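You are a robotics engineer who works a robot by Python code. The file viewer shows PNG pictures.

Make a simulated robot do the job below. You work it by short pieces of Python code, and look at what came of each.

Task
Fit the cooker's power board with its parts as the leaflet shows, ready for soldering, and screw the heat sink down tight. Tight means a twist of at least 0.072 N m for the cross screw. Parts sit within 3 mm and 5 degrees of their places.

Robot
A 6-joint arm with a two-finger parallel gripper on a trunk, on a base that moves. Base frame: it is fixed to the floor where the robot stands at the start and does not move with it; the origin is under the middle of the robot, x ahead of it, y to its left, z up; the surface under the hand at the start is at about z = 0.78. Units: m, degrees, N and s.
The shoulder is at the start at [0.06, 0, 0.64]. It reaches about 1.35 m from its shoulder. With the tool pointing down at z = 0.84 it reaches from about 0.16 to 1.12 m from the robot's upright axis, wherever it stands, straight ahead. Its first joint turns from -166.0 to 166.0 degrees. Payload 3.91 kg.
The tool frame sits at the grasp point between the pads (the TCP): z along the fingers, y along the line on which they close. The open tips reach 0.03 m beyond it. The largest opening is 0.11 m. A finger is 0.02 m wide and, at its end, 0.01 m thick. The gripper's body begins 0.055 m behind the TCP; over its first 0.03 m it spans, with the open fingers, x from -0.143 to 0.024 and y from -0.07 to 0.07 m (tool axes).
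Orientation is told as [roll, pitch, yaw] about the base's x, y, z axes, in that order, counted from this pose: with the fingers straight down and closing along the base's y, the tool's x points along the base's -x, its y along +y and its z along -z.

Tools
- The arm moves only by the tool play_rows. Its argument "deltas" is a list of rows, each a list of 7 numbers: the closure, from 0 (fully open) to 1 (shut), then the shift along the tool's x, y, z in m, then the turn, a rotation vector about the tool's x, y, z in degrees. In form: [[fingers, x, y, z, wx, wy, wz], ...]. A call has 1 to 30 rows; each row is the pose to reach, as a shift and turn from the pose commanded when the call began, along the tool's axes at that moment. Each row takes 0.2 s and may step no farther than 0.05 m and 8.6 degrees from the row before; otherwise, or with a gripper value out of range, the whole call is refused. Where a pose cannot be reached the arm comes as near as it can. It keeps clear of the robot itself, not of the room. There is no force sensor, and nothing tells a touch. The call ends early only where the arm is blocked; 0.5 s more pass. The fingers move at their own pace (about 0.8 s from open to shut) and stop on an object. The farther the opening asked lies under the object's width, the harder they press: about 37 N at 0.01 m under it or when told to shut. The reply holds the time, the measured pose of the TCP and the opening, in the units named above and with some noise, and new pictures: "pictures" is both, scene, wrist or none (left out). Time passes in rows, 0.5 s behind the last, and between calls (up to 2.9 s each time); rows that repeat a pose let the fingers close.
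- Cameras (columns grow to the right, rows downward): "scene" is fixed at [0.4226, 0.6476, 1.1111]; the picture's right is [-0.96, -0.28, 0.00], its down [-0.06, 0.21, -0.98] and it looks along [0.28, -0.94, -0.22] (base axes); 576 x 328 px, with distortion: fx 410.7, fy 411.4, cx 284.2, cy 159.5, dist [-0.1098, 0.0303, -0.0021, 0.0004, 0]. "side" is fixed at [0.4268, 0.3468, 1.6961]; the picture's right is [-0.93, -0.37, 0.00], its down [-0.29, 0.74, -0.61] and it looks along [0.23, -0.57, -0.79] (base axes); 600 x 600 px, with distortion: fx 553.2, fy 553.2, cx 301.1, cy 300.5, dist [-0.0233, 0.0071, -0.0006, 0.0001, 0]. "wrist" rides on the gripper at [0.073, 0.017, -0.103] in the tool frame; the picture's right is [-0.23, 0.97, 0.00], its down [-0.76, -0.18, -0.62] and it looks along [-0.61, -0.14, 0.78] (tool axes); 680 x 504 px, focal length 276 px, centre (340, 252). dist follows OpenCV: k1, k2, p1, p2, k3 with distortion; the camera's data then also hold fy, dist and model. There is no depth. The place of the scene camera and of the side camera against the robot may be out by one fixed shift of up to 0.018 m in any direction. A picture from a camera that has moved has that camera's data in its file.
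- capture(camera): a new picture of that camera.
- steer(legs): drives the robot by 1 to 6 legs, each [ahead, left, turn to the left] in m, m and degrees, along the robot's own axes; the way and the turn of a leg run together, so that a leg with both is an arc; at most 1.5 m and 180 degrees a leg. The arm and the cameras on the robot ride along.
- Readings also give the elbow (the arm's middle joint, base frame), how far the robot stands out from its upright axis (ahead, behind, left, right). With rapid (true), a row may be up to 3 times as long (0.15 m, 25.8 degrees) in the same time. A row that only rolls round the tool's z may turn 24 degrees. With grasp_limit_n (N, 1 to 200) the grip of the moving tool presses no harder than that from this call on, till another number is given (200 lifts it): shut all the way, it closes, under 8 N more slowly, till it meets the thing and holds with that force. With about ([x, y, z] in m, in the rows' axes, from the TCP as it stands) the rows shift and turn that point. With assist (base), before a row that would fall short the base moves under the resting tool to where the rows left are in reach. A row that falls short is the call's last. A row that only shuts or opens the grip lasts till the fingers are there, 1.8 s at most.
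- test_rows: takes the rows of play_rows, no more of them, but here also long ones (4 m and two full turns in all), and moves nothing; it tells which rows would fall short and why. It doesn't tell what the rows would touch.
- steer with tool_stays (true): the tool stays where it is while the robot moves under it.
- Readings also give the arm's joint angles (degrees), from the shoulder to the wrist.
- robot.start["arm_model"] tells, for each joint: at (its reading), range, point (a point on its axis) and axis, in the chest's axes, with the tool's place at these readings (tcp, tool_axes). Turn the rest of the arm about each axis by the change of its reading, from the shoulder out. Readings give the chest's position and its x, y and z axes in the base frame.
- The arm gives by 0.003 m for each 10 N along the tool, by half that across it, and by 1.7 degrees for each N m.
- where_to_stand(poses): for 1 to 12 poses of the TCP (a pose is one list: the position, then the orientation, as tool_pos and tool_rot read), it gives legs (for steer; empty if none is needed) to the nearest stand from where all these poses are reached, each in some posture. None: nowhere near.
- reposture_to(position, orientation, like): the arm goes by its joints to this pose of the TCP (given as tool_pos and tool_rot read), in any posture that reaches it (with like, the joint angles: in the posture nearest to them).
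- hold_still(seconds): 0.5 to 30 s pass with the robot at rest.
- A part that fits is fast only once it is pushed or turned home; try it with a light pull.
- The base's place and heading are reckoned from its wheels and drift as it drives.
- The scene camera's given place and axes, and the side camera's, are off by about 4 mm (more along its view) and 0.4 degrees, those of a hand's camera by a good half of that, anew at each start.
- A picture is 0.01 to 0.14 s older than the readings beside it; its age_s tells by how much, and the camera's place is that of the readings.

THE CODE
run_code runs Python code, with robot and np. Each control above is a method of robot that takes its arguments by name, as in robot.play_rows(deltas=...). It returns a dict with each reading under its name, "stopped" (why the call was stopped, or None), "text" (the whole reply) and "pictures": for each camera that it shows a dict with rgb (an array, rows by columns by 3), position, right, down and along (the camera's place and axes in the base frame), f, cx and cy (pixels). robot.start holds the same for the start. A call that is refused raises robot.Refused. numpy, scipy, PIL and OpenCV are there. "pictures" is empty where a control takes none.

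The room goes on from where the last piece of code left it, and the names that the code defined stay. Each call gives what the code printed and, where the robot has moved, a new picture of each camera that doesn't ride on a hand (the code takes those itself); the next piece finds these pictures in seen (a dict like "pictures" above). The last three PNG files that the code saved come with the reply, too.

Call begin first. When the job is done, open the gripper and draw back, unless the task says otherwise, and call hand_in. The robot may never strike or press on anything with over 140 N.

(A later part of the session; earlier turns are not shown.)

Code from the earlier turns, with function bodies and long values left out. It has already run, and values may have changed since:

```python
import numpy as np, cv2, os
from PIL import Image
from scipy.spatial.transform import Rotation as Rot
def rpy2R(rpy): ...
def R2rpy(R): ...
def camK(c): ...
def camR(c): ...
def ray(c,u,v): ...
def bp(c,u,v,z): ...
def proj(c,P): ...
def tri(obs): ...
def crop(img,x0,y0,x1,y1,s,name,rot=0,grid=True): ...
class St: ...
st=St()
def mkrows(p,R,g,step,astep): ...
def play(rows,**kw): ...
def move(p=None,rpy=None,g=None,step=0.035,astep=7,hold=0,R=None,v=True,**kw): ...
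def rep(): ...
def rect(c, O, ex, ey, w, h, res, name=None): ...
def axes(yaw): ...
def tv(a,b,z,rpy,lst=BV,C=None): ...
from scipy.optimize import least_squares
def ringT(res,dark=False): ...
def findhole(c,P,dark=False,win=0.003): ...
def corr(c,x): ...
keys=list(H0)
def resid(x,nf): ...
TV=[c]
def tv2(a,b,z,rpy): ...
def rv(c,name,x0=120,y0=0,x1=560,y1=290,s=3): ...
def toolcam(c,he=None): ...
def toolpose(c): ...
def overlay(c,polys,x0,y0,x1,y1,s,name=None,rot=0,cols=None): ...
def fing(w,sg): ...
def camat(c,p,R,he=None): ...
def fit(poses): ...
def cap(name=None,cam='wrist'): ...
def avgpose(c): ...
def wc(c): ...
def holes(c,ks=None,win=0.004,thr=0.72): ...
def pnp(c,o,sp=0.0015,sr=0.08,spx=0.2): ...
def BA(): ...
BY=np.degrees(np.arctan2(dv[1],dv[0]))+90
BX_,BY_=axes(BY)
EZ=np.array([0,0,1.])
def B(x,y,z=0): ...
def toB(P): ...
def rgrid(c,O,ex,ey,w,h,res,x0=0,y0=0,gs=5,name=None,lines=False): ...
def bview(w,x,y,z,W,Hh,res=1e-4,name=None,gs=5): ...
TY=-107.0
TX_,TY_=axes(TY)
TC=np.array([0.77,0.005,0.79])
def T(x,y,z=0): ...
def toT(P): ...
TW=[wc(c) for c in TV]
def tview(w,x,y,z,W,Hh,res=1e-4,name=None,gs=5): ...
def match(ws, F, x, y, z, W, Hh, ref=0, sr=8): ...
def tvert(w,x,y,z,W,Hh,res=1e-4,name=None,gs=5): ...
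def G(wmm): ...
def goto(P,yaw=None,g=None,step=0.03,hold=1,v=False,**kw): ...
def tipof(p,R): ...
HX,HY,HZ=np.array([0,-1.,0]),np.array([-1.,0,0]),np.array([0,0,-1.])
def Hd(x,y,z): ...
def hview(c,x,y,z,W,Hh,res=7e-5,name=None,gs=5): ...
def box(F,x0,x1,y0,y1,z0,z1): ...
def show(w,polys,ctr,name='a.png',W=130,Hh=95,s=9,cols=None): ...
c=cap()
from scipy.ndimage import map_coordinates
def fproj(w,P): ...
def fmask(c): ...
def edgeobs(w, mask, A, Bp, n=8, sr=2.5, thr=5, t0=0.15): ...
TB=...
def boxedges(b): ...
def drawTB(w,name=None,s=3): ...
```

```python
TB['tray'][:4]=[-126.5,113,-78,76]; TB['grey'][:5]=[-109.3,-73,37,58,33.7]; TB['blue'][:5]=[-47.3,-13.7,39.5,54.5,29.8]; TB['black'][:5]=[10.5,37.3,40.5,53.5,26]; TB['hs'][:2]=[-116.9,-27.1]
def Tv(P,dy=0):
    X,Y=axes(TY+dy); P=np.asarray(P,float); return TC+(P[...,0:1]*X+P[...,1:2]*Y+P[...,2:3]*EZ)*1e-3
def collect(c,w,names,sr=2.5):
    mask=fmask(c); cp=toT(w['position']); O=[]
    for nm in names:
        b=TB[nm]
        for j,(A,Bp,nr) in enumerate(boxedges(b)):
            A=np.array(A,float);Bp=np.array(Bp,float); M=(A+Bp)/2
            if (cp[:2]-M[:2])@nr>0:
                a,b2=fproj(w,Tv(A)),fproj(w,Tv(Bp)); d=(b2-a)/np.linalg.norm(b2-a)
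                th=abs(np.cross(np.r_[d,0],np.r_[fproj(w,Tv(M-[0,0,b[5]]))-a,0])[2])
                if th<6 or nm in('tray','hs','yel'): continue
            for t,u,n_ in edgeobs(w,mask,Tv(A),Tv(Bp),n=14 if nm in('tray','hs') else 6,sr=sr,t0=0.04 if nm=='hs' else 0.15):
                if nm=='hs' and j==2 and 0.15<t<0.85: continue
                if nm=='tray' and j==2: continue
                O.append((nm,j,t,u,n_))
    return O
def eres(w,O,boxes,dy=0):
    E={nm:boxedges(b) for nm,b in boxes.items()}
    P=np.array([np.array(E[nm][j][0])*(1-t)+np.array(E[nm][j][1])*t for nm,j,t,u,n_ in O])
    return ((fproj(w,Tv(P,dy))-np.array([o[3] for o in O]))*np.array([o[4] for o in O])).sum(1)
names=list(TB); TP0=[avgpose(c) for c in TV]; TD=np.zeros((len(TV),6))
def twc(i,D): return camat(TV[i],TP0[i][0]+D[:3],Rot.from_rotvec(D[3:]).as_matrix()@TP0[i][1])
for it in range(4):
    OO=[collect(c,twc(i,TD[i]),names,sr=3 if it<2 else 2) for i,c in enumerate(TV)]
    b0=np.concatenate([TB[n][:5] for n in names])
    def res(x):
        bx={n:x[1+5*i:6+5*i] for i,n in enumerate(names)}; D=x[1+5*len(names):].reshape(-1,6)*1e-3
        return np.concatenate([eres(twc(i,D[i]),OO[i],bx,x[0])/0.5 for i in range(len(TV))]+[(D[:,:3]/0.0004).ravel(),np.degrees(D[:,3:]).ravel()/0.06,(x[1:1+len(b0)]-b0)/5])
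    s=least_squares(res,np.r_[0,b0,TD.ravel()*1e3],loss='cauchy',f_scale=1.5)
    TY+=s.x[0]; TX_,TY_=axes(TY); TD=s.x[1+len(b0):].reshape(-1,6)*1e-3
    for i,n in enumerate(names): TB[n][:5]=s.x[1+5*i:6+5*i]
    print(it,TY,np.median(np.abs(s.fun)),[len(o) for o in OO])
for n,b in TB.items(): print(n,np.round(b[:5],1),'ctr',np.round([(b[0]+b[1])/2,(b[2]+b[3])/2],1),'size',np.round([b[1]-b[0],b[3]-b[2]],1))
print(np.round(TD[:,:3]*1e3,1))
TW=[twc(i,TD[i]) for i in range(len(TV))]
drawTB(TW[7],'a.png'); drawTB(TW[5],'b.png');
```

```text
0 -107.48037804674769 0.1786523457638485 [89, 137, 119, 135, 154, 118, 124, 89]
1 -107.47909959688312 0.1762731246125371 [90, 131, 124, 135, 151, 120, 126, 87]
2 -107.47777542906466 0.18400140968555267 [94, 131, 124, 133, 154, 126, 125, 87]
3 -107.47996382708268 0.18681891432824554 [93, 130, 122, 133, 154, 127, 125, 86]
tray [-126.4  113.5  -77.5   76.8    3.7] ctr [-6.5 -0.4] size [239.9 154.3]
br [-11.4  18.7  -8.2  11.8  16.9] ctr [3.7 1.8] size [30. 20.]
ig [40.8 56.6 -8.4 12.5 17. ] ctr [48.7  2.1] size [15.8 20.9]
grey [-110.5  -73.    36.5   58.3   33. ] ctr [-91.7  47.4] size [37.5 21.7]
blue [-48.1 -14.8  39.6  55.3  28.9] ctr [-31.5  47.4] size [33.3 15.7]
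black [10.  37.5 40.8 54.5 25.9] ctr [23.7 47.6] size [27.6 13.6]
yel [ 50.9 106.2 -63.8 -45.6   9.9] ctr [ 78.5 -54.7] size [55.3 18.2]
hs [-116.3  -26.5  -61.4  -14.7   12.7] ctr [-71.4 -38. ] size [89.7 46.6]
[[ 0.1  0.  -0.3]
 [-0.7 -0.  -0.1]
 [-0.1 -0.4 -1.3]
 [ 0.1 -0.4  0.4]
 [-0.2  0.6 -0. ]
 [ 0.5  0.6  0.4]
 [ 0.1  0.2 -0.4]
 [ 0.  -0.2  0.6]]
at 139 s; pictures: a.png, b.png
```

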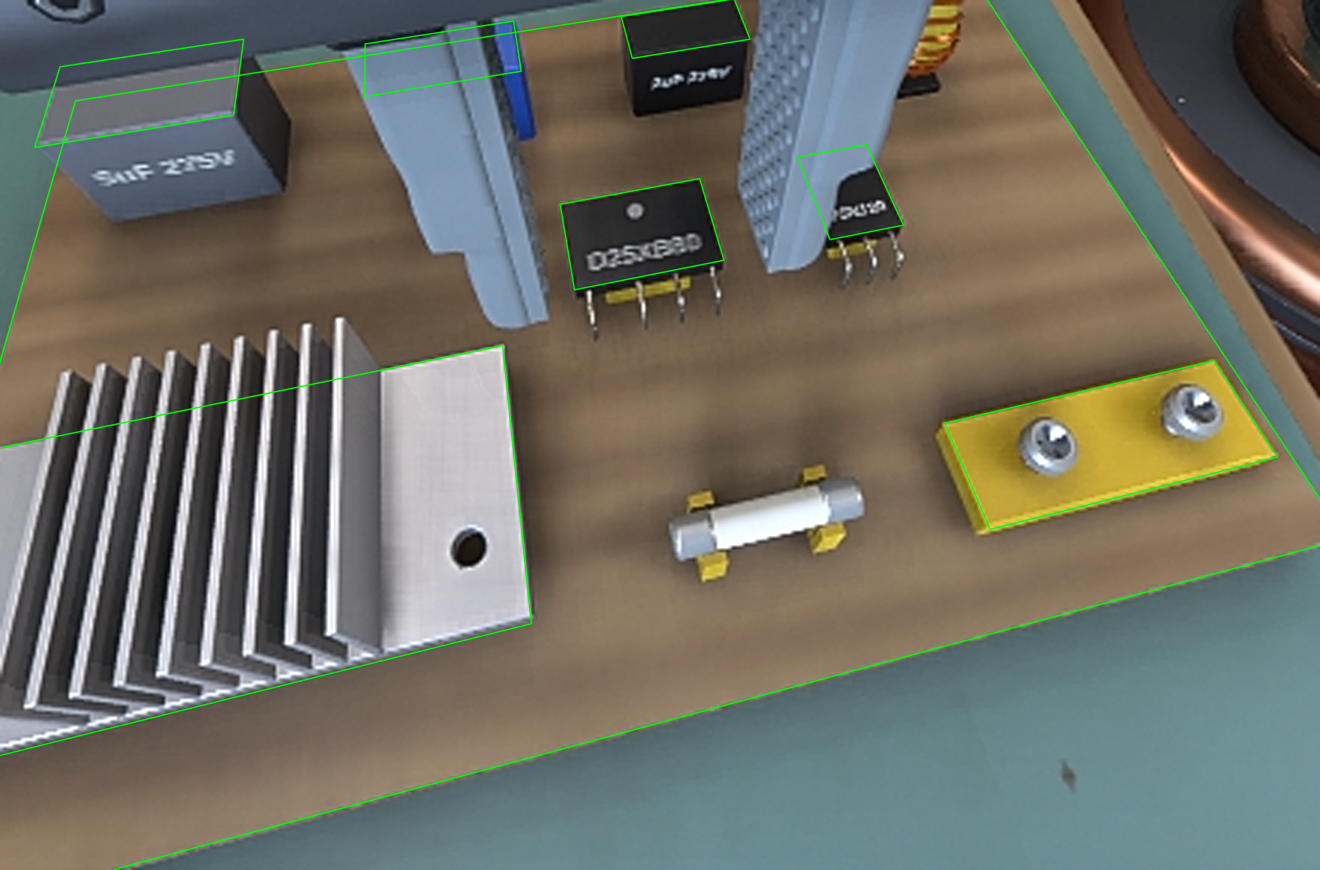

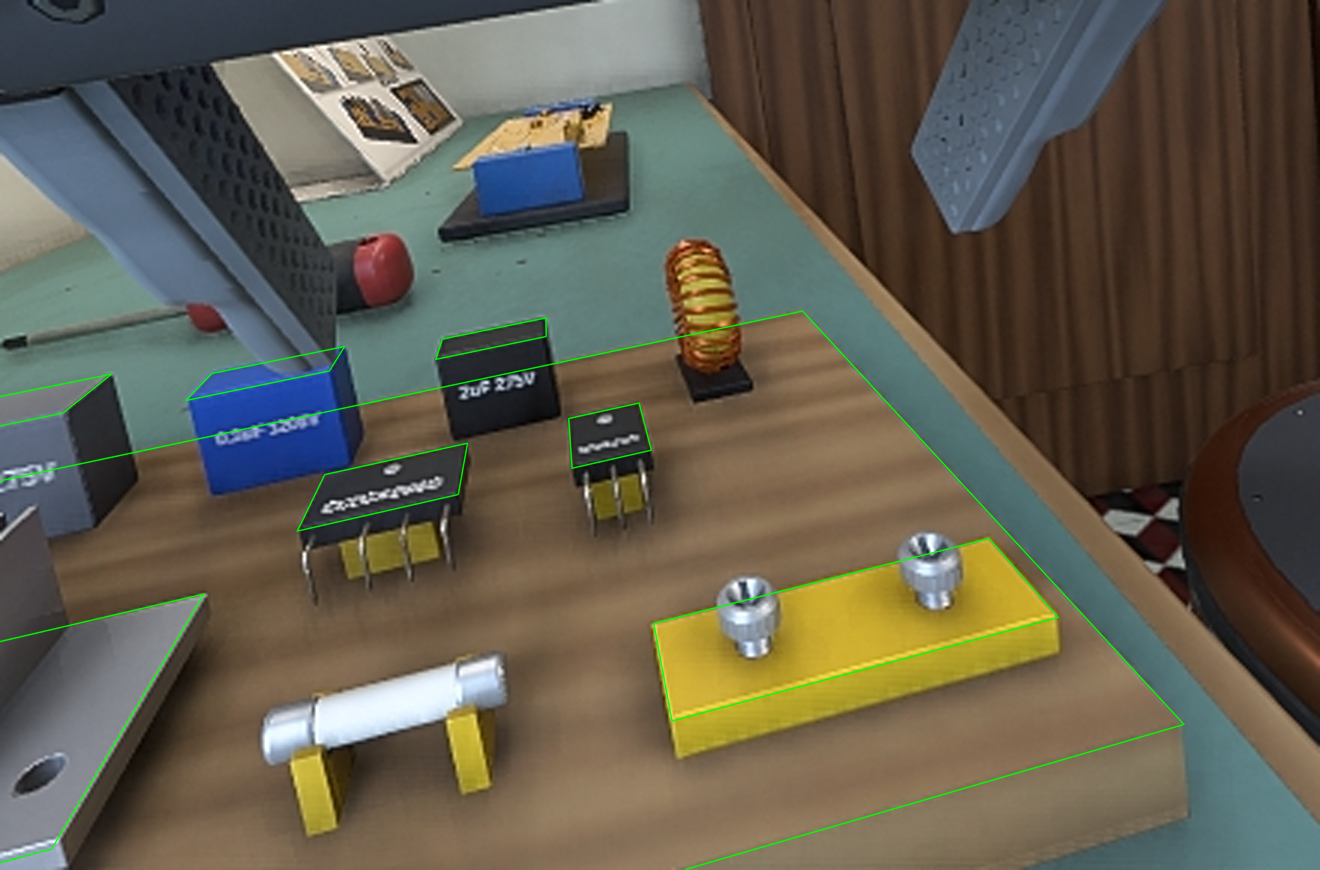

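```python
TN=list(TB)
def tloc(c,names=None):
    names=names or TN; p0,R0_=avgpose(c); x=np.zeros(6)
    f=lambda x: camat(c,p0+x[:3]*1e-3,Rot.from_rotvec(x[3:]*1e-3).as_matrix()@R0_)
    for it in range(3):
        O=collect(c,f(x),names,sr=3.5 if it==0 else 2)
        s=least_squares(lambda x:np.r_[eres(f(x),O,TB)/0.4,x[:3]/0.8,np.degrees(x[3:]*1e-3)/0.07],x,loss='cauchy',f_scale=1.5); x=s.x
    c['p']=p0+x[:3]*1e-3; c['R']=Rot.from_rotvec(x[3:]*1e-3).as_matrix()@R0_; c['q']=(len(O),round(float(np.median(np.abs(s.fun[:-6]))*0.4),2))
    return camat(c,c['p'],c['R'])
BK=list(keys)
def bloc(c,ks=None):
    o=holes(c,ks or BK); c['p'],c['R'],e=pnp(c,o,sp=0.0008,sr=0.07); c['q']=(len(o),round(e,2)); return camat(c,c['p'],c['R'])
def ang(c,yaw): # tilt about hand X, hand Y, yaw error (deg)
    X,Y=axes(yaw); r=Rot.from_matrix(c['R']@rpy2R([0,0,yaw]).T).as_rotvec(degrees=True); return np.array([r@X,r@Y,r[2]])
def look(fr):
    c=cap(); w=(tloc if fr=='T' else bloc)(c); to=toT if fr=='T' else toB
    c['tip']=to(tipof(c['p'],c['R'])); c['wc']=w
    yaw=R2rpy(st.R)[2]; yaw0=TY if fr=='T' else BY
    print(fr,'tip',np.round(c['tip'],2),'cmd',np.round(to(tipof(st.p,st.R)),2),'ang',np.round(ang(c,yaw0+90*np.round((yaw-yaw0)/90)),2),'w',c['w'],c['q']); return c
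def nudge(fr,d,step=0.004,hold=1,**kw):
    X,Y=(TX_,TY_) if fr=='T' else (BX_,BY_)
    move(st.p+(d[0]*X+d[1]*Y+d[2]*EZ)*1e-3,step=step,hold=hold,v=False,**kw)
def servo(fr,tgt,tol=(0.3,0.3,0.4),n=6,gain=0.8,c=None):
    tgt=np.array(tgt,float)
    for i in range(n+1):
        if c is None or i>0: c=look(fr)
        e=tgt-c['tip']
        if (np.abs(e)<tol).all() or i==n: break
        nudge(fr,np.where(np.abs(e)>2,e,e*gain))
    return c
goto(T(3.7,-9.7,20),TY-0.2,step=0.005)
c=servo('T',(3.7,-9.7,20),tol=(0.5,0.5,1))
nudge('T',(0,0,13.6-c['tip'][2]))
c=servo('T',(3.7,-9.7,13.1),tol=(0.4,0.5,0.35))
tview(c['wc'],3,0,16.9,70,50,7e-5,'a.png');
```

```text
T tip [ 4.35 -8.42 20.86] cmd [ 3.7 -9.7 20. ] ang [ 0.09  0.11 -0.2 ] w 0.038 (81, 0.06)
T tip [ 3.09 -9.62 19.53] cmd [  3.18 -10.72  19.31] ang [ 0.09  0.08 -0.21] w 0.038 (67, 0.06)
T tip [ 4.58 -9.61 20.17] cmd [  3.67 -10.79  19.68] ang [ 0.09  0.12 -0.2 ] w 0.038 (74, 0.06)
T tip [ 3.78 -9.9  20.89] cmd [  2.97 -10.86  19.54] ang [ 0.08  0.13 -0.19] w 0.038 (75, 0.05)
T tip [  4.45 -10.26  13.48] cmd [  2.97 -10.86  12.26] ang [ 0.1   0.13 -0.21] w 0.038 (73, 0.07)
T tip [ 3.46 -9.38 12.79] cmd [  2.37 -10.41  11.95] ang [ 0.1   0.09 -0.2 ] w 0.038 (63, 0.05)
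at 146 s; pictures: scene, side, a.png
```

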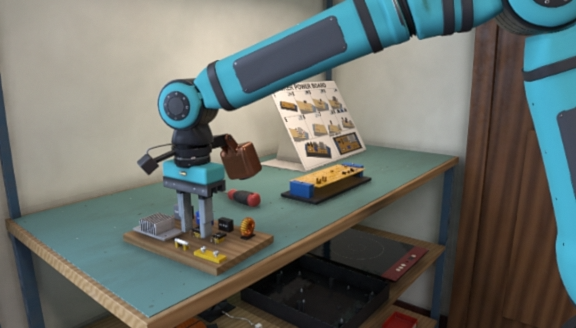

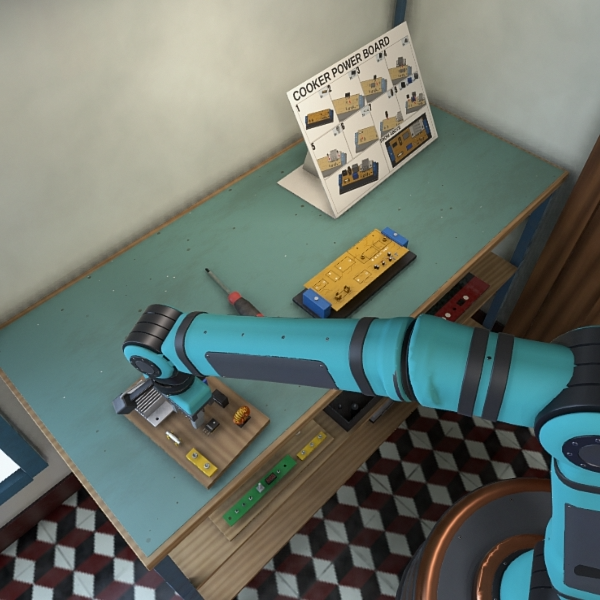

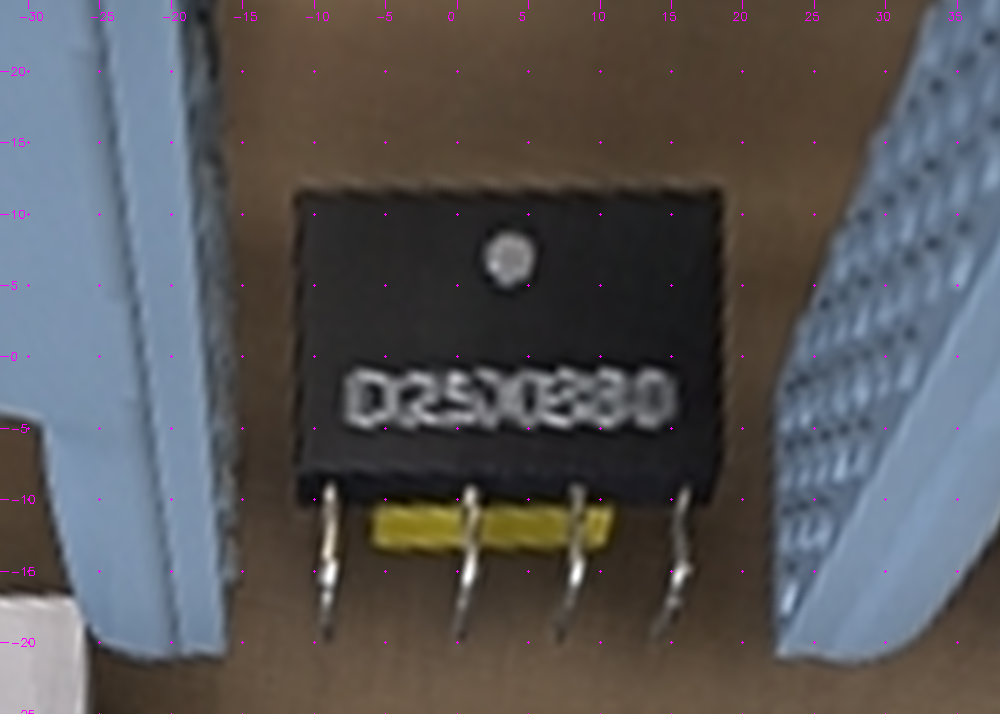

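```python
def grip(g,f=None,rows=1):
    kw={} if f is None else {'grasp_limit_n':f}
    r=play([[g,0,0,0,0,0,0]]*rows,**kw); print('width',r['width']); return r
def hfit(c,b,z,fixz=False,sr=3,edges=(0,1,2,3),dz=0.3):
    # fit top face (size b=(w,d), centre guess (x,y)) in hand frame
    t=toolcam(c); W,Dp,x,y=b; v=np.array([x,y,z,0.])
    def pts(v):
        ca,sa=np.cos(np.radians(v[3])),np.sin(np.radians(v[3]))
        return [Hd(v[0]+ca*a-sa*bb,v[1]+sa*a+ca*bb,v[2]) for a,bb in ((-W/2,-Dp/2),(W/2,-Dp/2),(W/2,Dp/2),(-W/2,Dp/2))]
    for it in range(3):
        P=pts(v); O=[(j,*o) for j in edges for o in edgeobs(t,None,P[j],P[(j+1)%4],n=10,sr=sr if it==0 else 1.5,thr=3)]
        def res(v):
            P=pts(v); return np.r_[[(fproj(t,P[j]*(1-tt)+P[(j+1)%4]*tt)-u)@n_/0.3 for j,tt,u,n_ in O],(v[2]-z)/dz]
        s=least_squares(res,v,loss='cauchy'); v=s.x
    return v,pts(v)
grip(1,15)
c=look('T')
nudge('T',(0,0,4),step=0.002); nudge('T',(0,0,16),step=0.008)
TN.remove('br')
c=look('T')
v,P=hfit(c,(30,20,0,11.2),4.1); print(v)
hview(c,0,5,4.1,70,50,7e-5,'a.png');
```

```text
width 0.0294
T tip [ 3.56 -9.5  12.5 ] cmd [  2.37 -10.41  11.95] ang [ 0.17 -0.01 -0.21] w 0.0294 (63, 0.08)
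T tip [ 2.95 -8.83 32.76] cmd [  2.37 -10.41  31.95] ang [ 0.13 -0.05 -0.22] w 0.0294 (71, 0.06)
[ 0.442  12.0545  2.6695  0.1961]
at 151 s; pictures: scene, side, a.png
```

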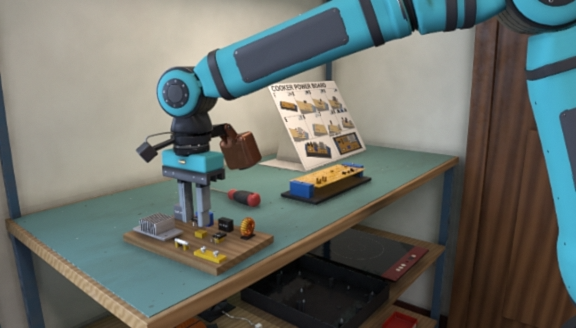

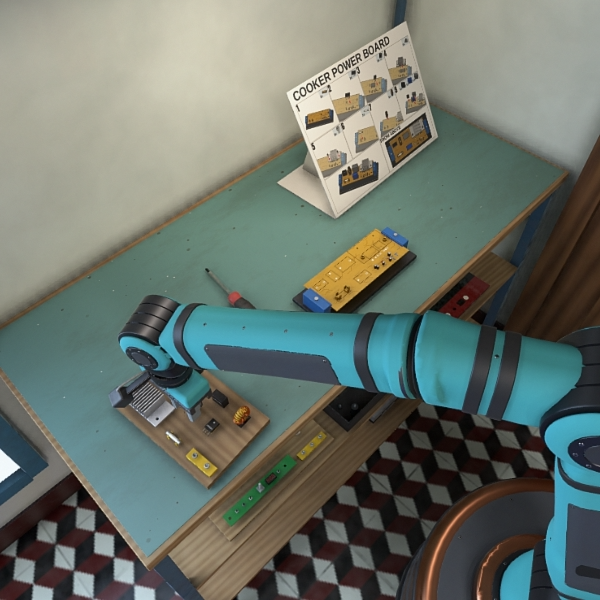

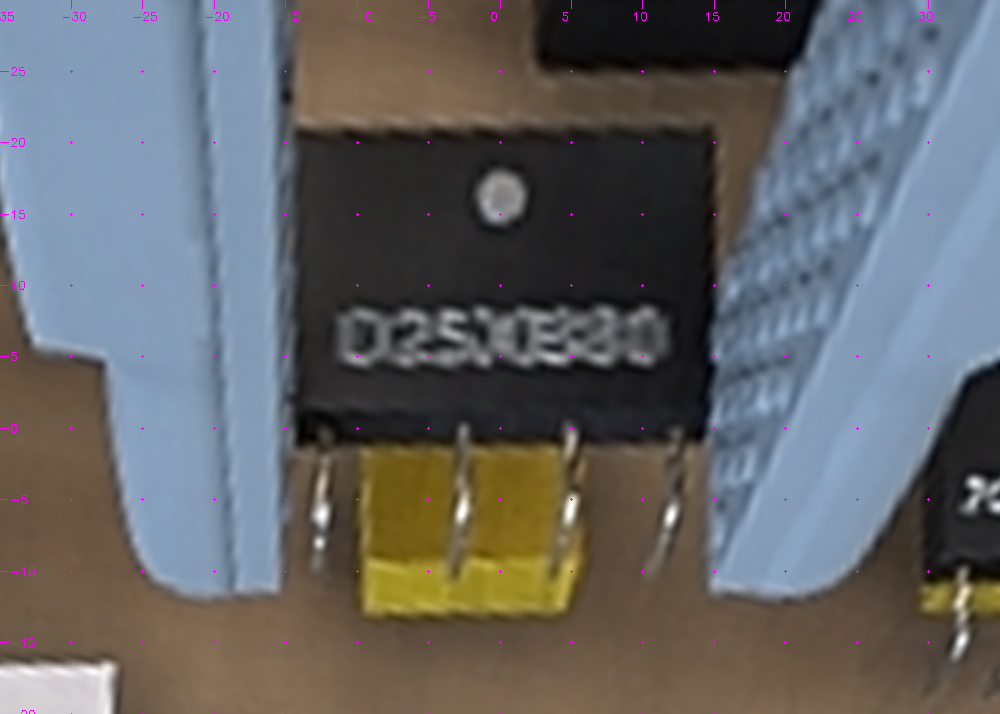

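```python
goto(T(3,-9,90)); goto(B(60.6,-3.4,60),BY); goto(B(60.6,-3.4,14),step=0.012)
BK=['k1','k2','c1','c2','g1','g2','b1','b2','p1','p2','t1','t2','t3']
c=servo('B',(60.55,-3.4,12.5),tol=(0.3,0.3,0.8))
def HB(c): return lambda x,y,z: c['p']+c['R']@Hd(x,y,z)
def showbr(c,yc=11.2,zt=4.1,name='a.png'):
    F=HB(c); pl=box(F,-15,15,yc-10,yc+10,zt-4.6,zt)+[[F(x,yc-15,zt-12.6)] for x in (-12.5,-2.5,5,12.5)]
    show(c['wc'],pl,F(0,0,-2),name,W=110,Hh=80,s=11)
showbr(c); bview(c['wc'],62,-2,0,70,46,6e-5,'b.png');
```

```text
B tip [61.21 -4.11 14.63] cmd [60.6 -3.4 14. ] ang [-0.01 -0.22  0.01] w 0.0294 (12, np.float64(0.08))
B tip [60.56 -3.31 12.55] cmd [60.07 -2.83 11.87] ang [-0.02 -0.27 -0.  ] w 0.0294 (11, np.float64(0.1))
at 159 s; pictures: scene, side, a.png, b.png
```

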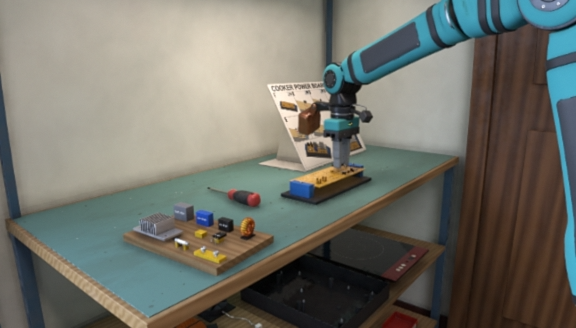

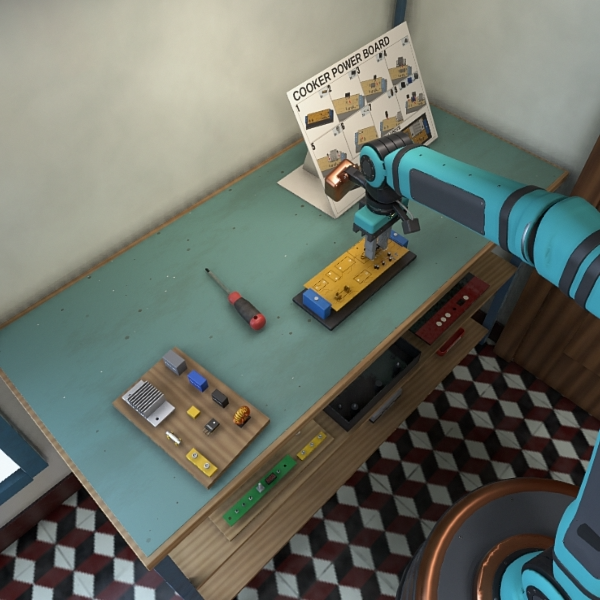

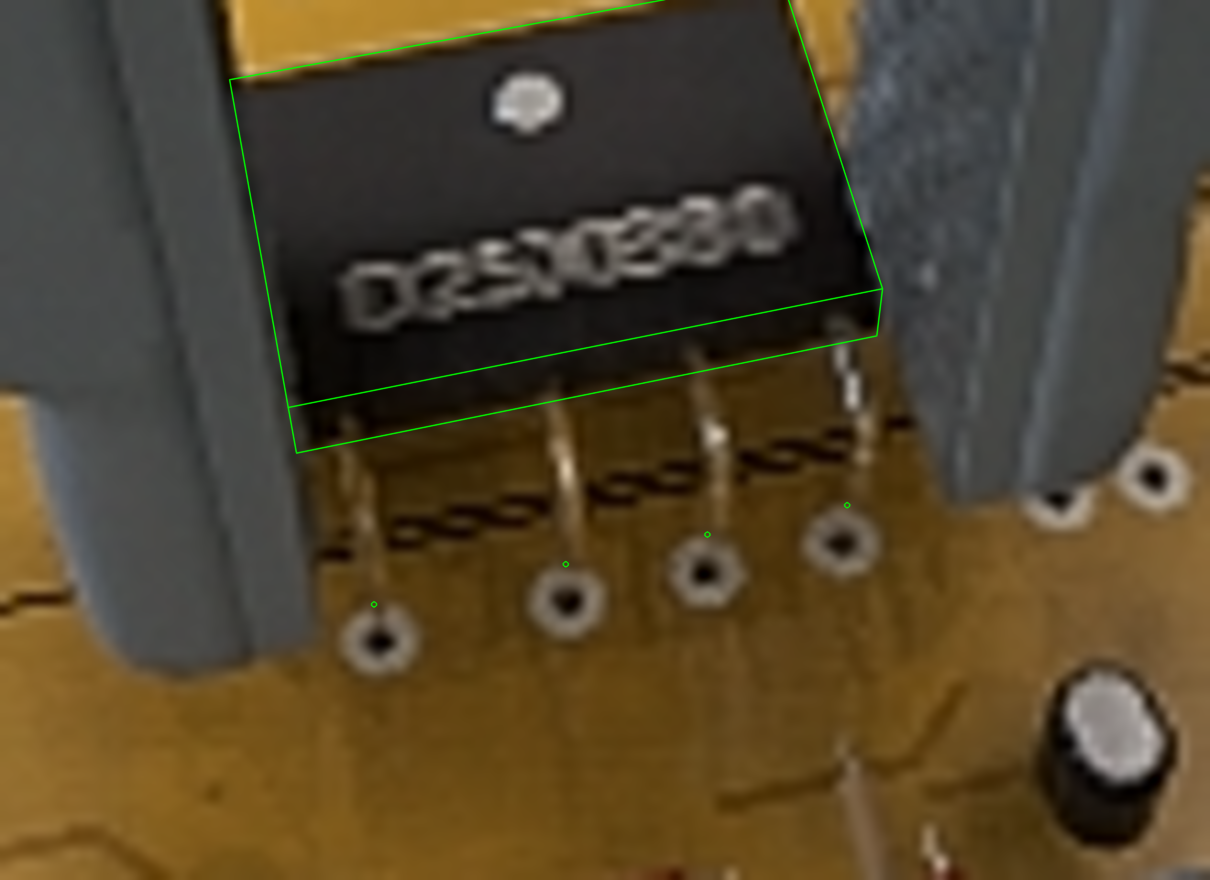

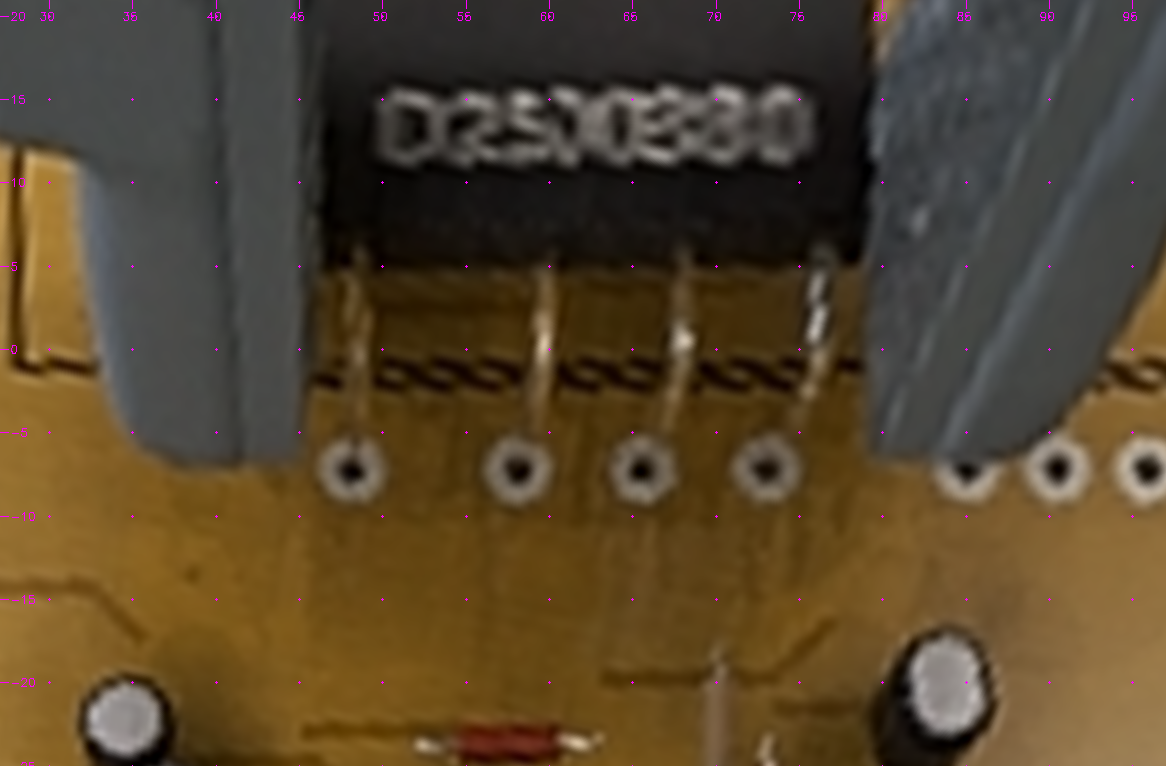

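```python
BK=['k1','k2','c1','c2','g1','g2','b1','b2','p1','p2','t2','t3']
nudge('B',(-0.15,0,-2.7),step=0.0015)
c=servo('B',(60.4,-3.4,9.7),tol=(0.25,0.25,0.6))
bview(c['wc'],62,-4,0,50,30,4e-5,'b.png');
```

```text
B tip [60.89 -3.61  9.7 ] cmd [59.92 -2.83  9.17] ang [ 0.   -0.24  0.01] w 0.0294 (11, np.float64(0.11))
B tip [60.53 -3.15 10.14] cmd [59.53 -2.66  9.17] ang [-0.01 -0.26 -0.01] w 0.0294 (11, np.float64(0.08))
B tip [59.42 -3.3   9.62] cmd [59.42 -2.86  8.82] ang [-0.01 -0.27  0.02] w 0.0294 (11, np.float64(0.08))
B tip [61.12 -3.79 10.02] cmd [60.21 -2.94  8.88] ang [ 0.   -0.24 -0.02] w 0.0294 (10, np.float64(0.09))
B tip [59.34 -3.21  9.59] cmd [59.63 -2.63  8.62] ang [-0.02 -0.28 -0.01] w 0.0294 (11, np.float64(0.08))
B tip [60.42 -2.86 10.  ] cmd [60.47 -2.78  8.71] ang [-0.02 -0.28 -0.02] w 0.0294 (11, np.float64(0.09))
B tip [60.7  -3.16  9.4 ] cmd [60.46 -3.21  8.47] ang [-0.01 -0.27 -0.03] w 0.0294 (11, np.float64(0.1))
at 167 s; pictures: scene, side, b.png
```

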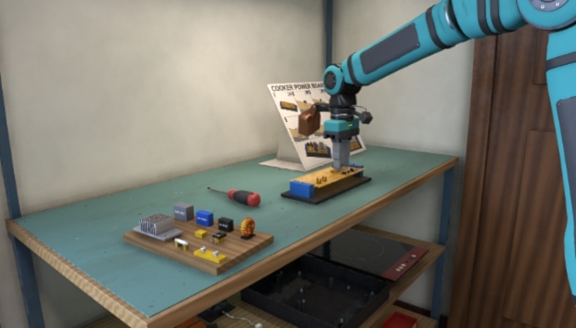

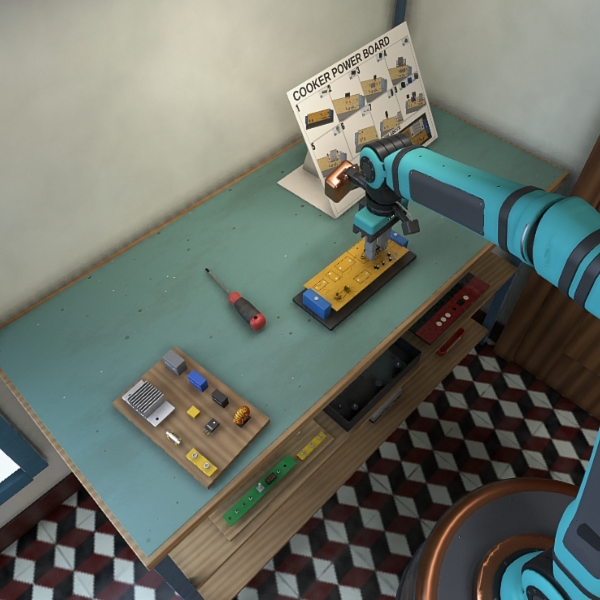

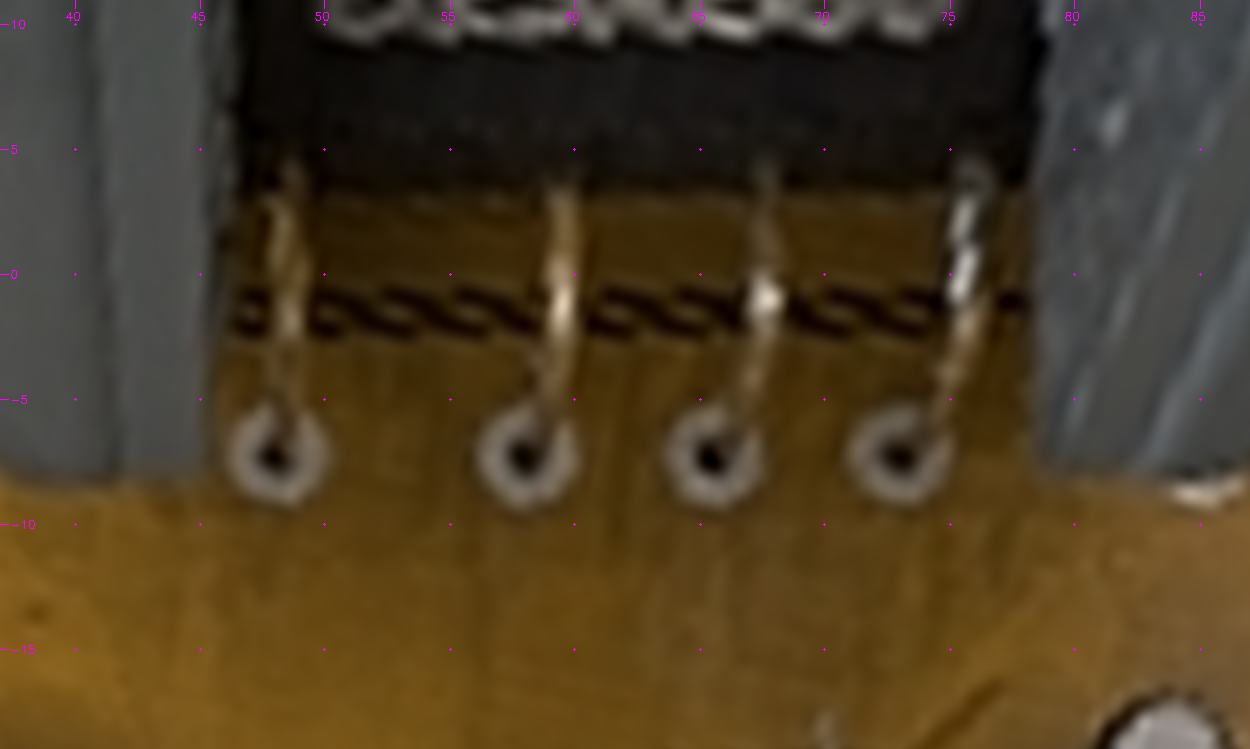

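```python
def cmdto(fr,xyz,step=0.002,**kw):
    goto((T if fr=='T' else B)(*xyz),None,step=step,**kw)
ims=[]
for z in (8.0,7.2,6.4):
    cmdto('B',(59.7,-3.0,z)); c=look('B'); ims.append(bview(c['wc'],62,-2,0,50,20,4e-5))
Image.fromarray(np.vstack(ims)).save('a.png')
```

```text
B tip [59.61 -3.33  8.91] cmd [59.7 -3.   8. ] ang [-0.04 -0.27 -0.01] w 0.0294 (11, np.float64(0.09))
B tip [59.9  -3.6   8.32] cmd [59.7 -3.   7.2] ang [-0.03 -0.25  0.01] w 0.0294 (11, np.float64(0.1))
B tip [59.74 -3.34  7.31] cmd [59.7 -3.   6.4] ang [-0.02 -0.25 -0.01] w 0.0294 (11, np.float64(0.1))
at 170 s; pictures: scene, side, a.png
```

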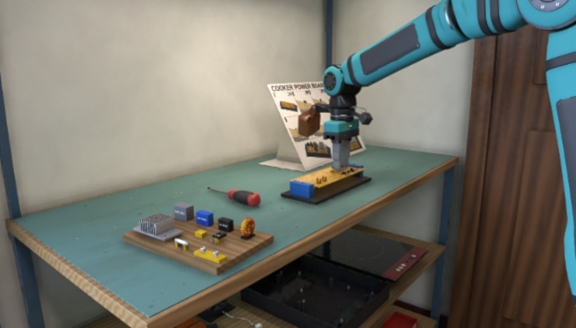

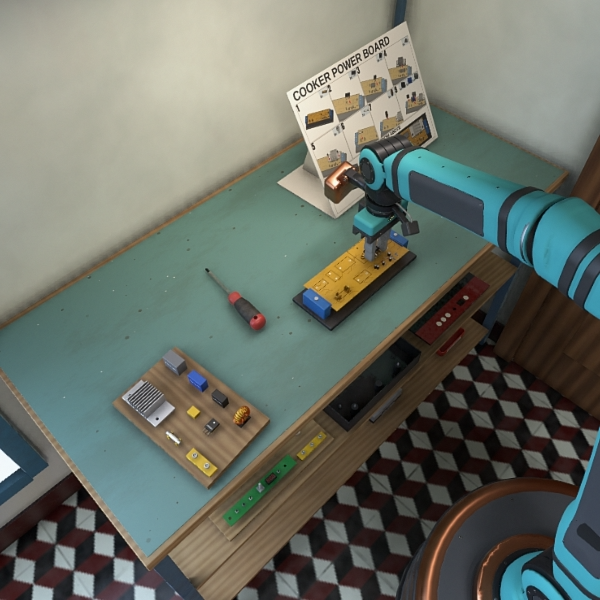

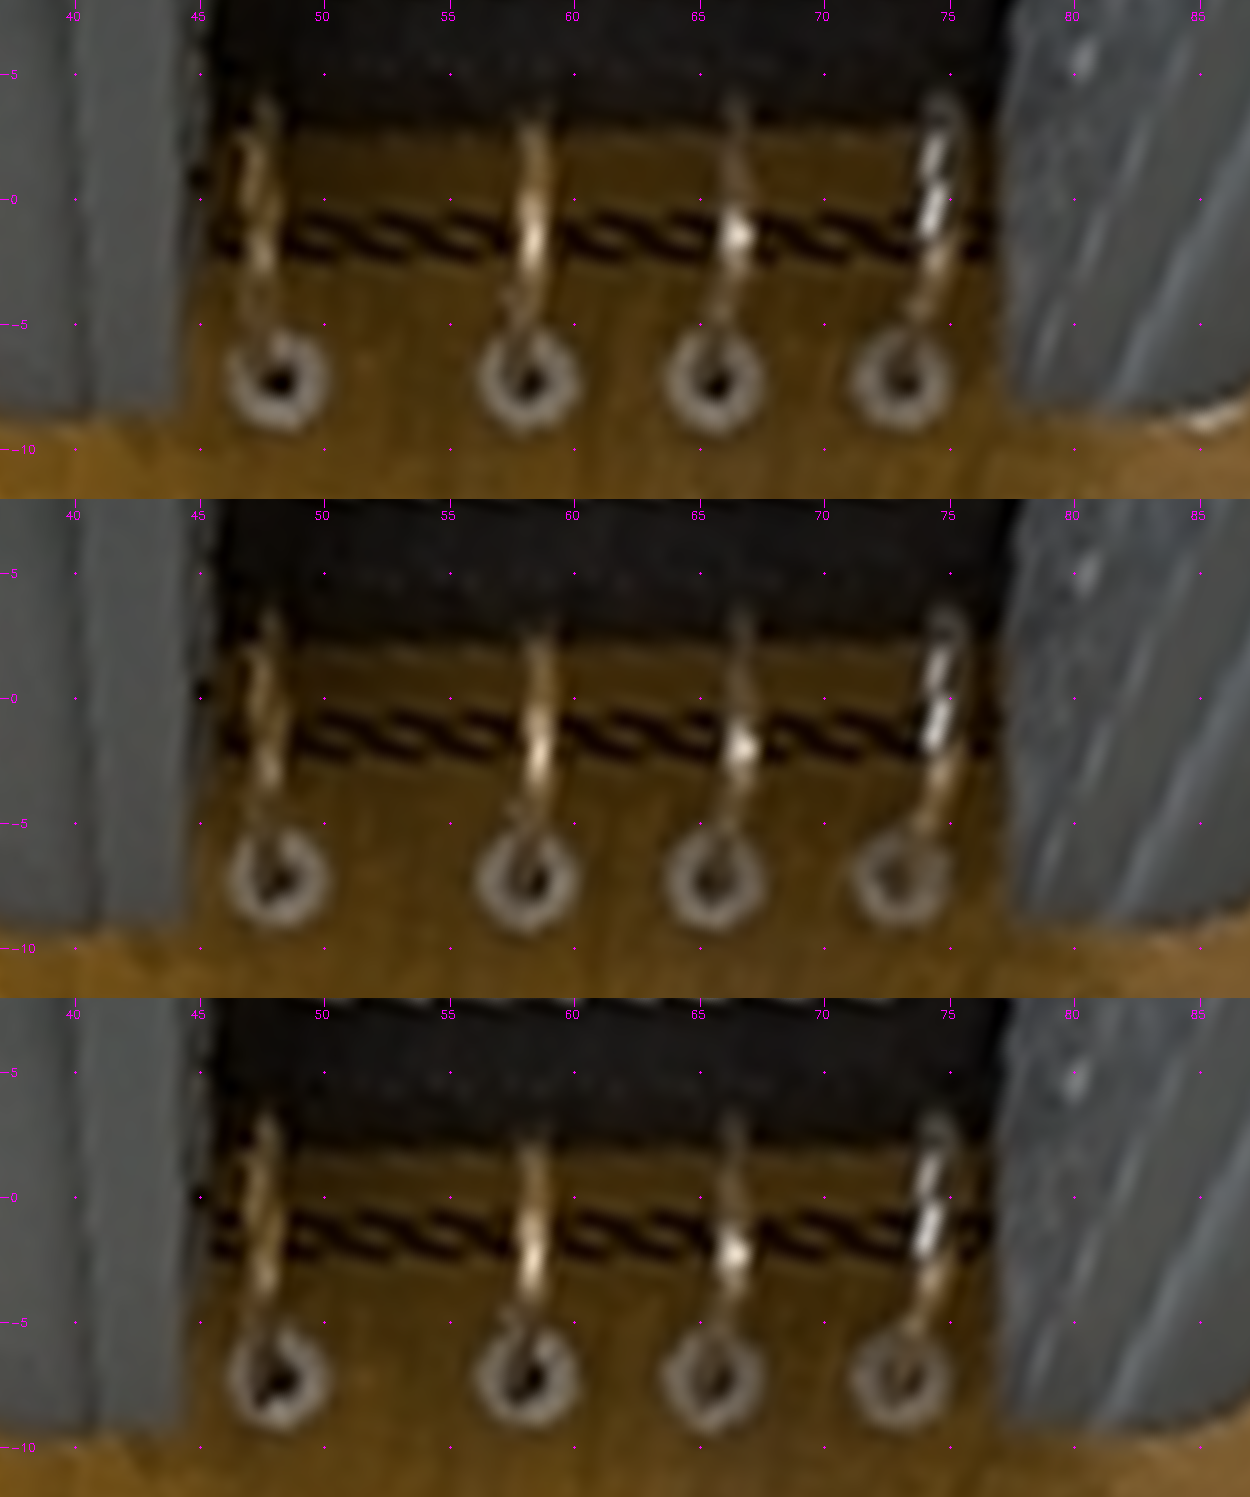

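```python
def slip(c0,c1,x,y,z,W,Hh):
    res=5e-5; a=rect(toolcam(c0),Hd(x,y,z),HX,HY,W*1e-3,Hh*1e-3,res); b=rect(toolcam(c1),Hd(x,y,z),HX,HY,(W+8)*1e-3,(Hh+8)*1e-3,res)
    _,s,_,(u,v)=cv2.minMaxLoc(cv2.matchTemplate(b,a,cv2.TM_CCOEFF_NORMED))
    return np.round([(u+a.shape[1]/2-b.shape[1]/2)*res*1e3,-(v+a.shape[0]/2-b.shape[0]/2)*res*1e3,s],2)
c0=c; ims=[]
for z in (5.2,3.8,2.4,1.2):
    cmdto('B',(60.0,-3.1,z)); c=look('B'); sl=slip(c0,c,0,11,4.1,26,16); print(sl); ims.append(bview(c['wc'],62,-2,0,50,20,6e-5))
    if c['tip'][2]-z>2.0 or abs(sl[1])>0.4: break
Image.fromarray(np.vstack(ims)).save('a.png')
```

```text
B tip [60.23 -3.81  6.38] cmd [60.  -3.1  5.2] ang [-0.   -0.27 -0.02] w 0.0294 (11, np.float64(0.11))
[ 0. -0.  1.]
B tip [60.27 -3.87  6.31] cmd [60.  -3.1  3.8] ang [ 0.03 -0.2  -0.03] w 0.0294 (11, np.float64(0.09))
[ 0. -0.  1.]
at 172 s; pictures: scene, side, a.png
```

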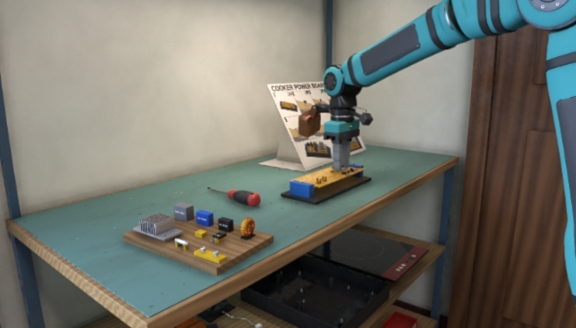

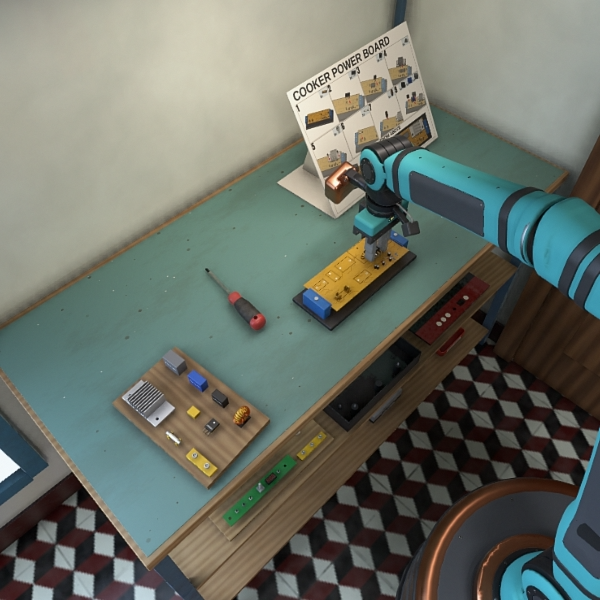

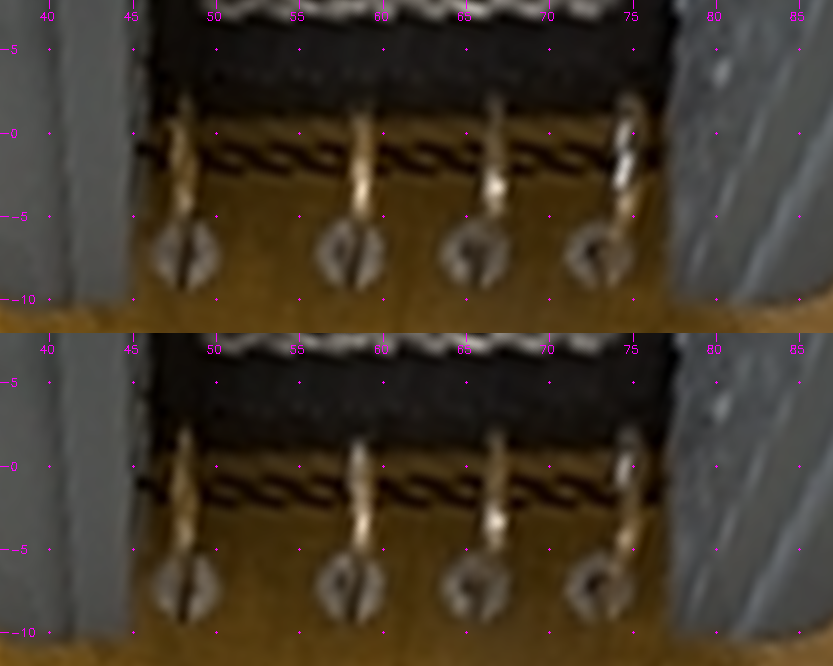

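```python
cmdto('B',(60.0,-3.1,7.0)); ims=[]
for z in (6.6,5.8,5.0,4.2):
    cmdto('B',(59.7,-1.75,z)); c=look('B'); sl=slip(c0,c,0,11,4.1,26,16); print(sl); ims.append(bview(c['wc'],55,0,0,60,22,7e-5))
    if c['tip'][2]-z>1.8 or abs(sl[1])>0.4: break
Image.fromarray(np.vstack(ims)).save('a.png')
```

```text
B tip [60.3  -2.57  8.05] cmd [59.7  -1.75  6.6 ] ang [-0.   -0.26 -0.  ] w 0.0292 (11, np.float64(0.09))
[0.15 0.6  0.95]
at 174 s; pictures: scene, side, a.png
```

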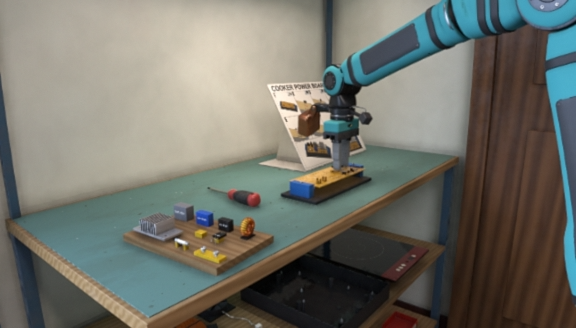

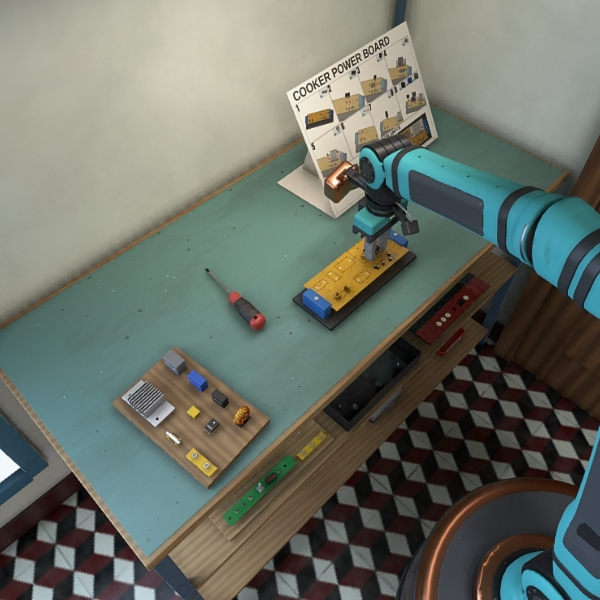

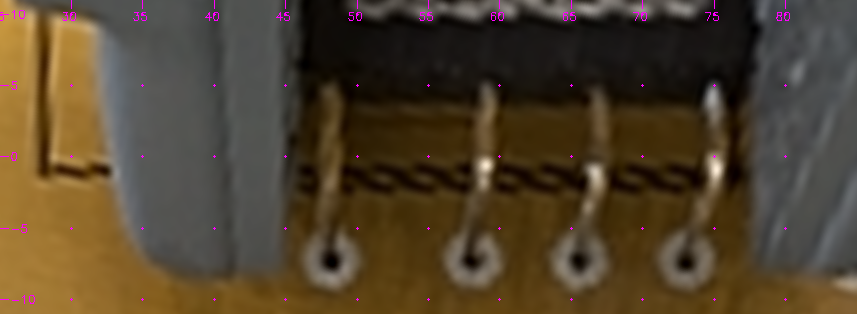

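```python
Image.fromarray(np.hstack([hview(x,0,5,4.1,40,46,5e-5) for x in (c0,c)])).save('a.png')
print(slip(c0,c,0,16.3,4.1,7,7),slip(c0,c,0,6.3,4.1,26,6))
print(st.last['text'])
```

```text
[0.15 0.75 0.99] [0.15 0.55 0.93]
t: 174.2
tool_pos: [0.5754, -0.4472, 0.8586]
tool_rot: [-0.3, 0.0, -23.4]
width: 0.0292
joint angles: [40.9, 10.1, 0.0, 100.5, -0.3, 69.1, -17.4]
elbow: [0.1716, -0.1006, 1.217]
robot x, y, heading: [-0.0005, 0.0006, 0.2]
stands out: [0.713, 0.305, 0.305, 0.553]
chest position: [0.0615, -0.0002, 0.6394]
chest axes: [[1.0, 0.0, -0.0031], [0.0, 1.0, 0.0019], [0.0031, -0.0019, 1.0]]
at 174 s; pictures: a.png
```

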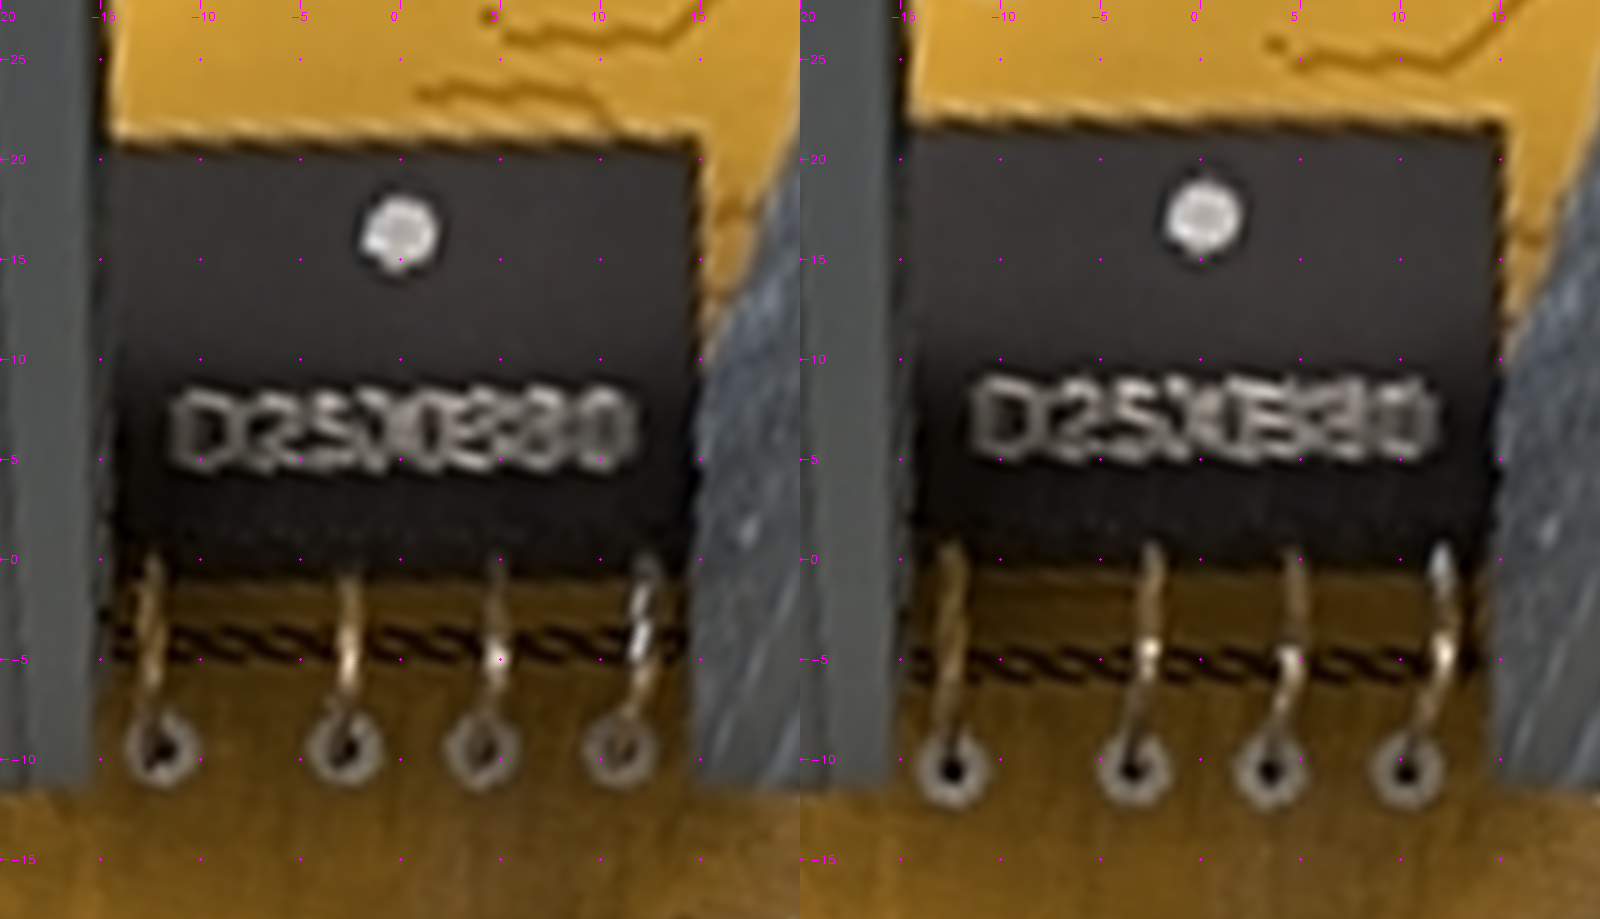

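```python
c0=c; ims=[]
for z in (5.6,4.8,4.0,3.2,2.2):
    cmdto('B',(59.7,-1.85,z)); c=look('B'); sl=slip(c0,c,0,11,4.1,26,16); print(sl); ims.append(bview(c['wc'],55,0,0,60,22,7e-5))
    if c['tip'][2]-z>1.9 or abs(sl[1])>0.4:
        cmdto('B',(59.7,-1.85,c['tip'][2]-0.6)); break
Image.fromarray(np.vstack(ims)).save('a.png')
```

```text
B tip [59.97 -2.43  6.84] cmd [59.7  -1.85  5.6 ] ang [-0.08 -0.26  0.01] w 0.0292 (11, np.float64(0.1))
[ 0. -0.  1.]
B tip [59.96 -2.41  6.83] cmd [59.7  -1.85  4.8 ] ang [-0.08 -0.26  0.02] w 0.0292 (11, np.float64(0.09))
[ 0. -0.  1.]
at 177 s; pictures: scene, side, a.png
```

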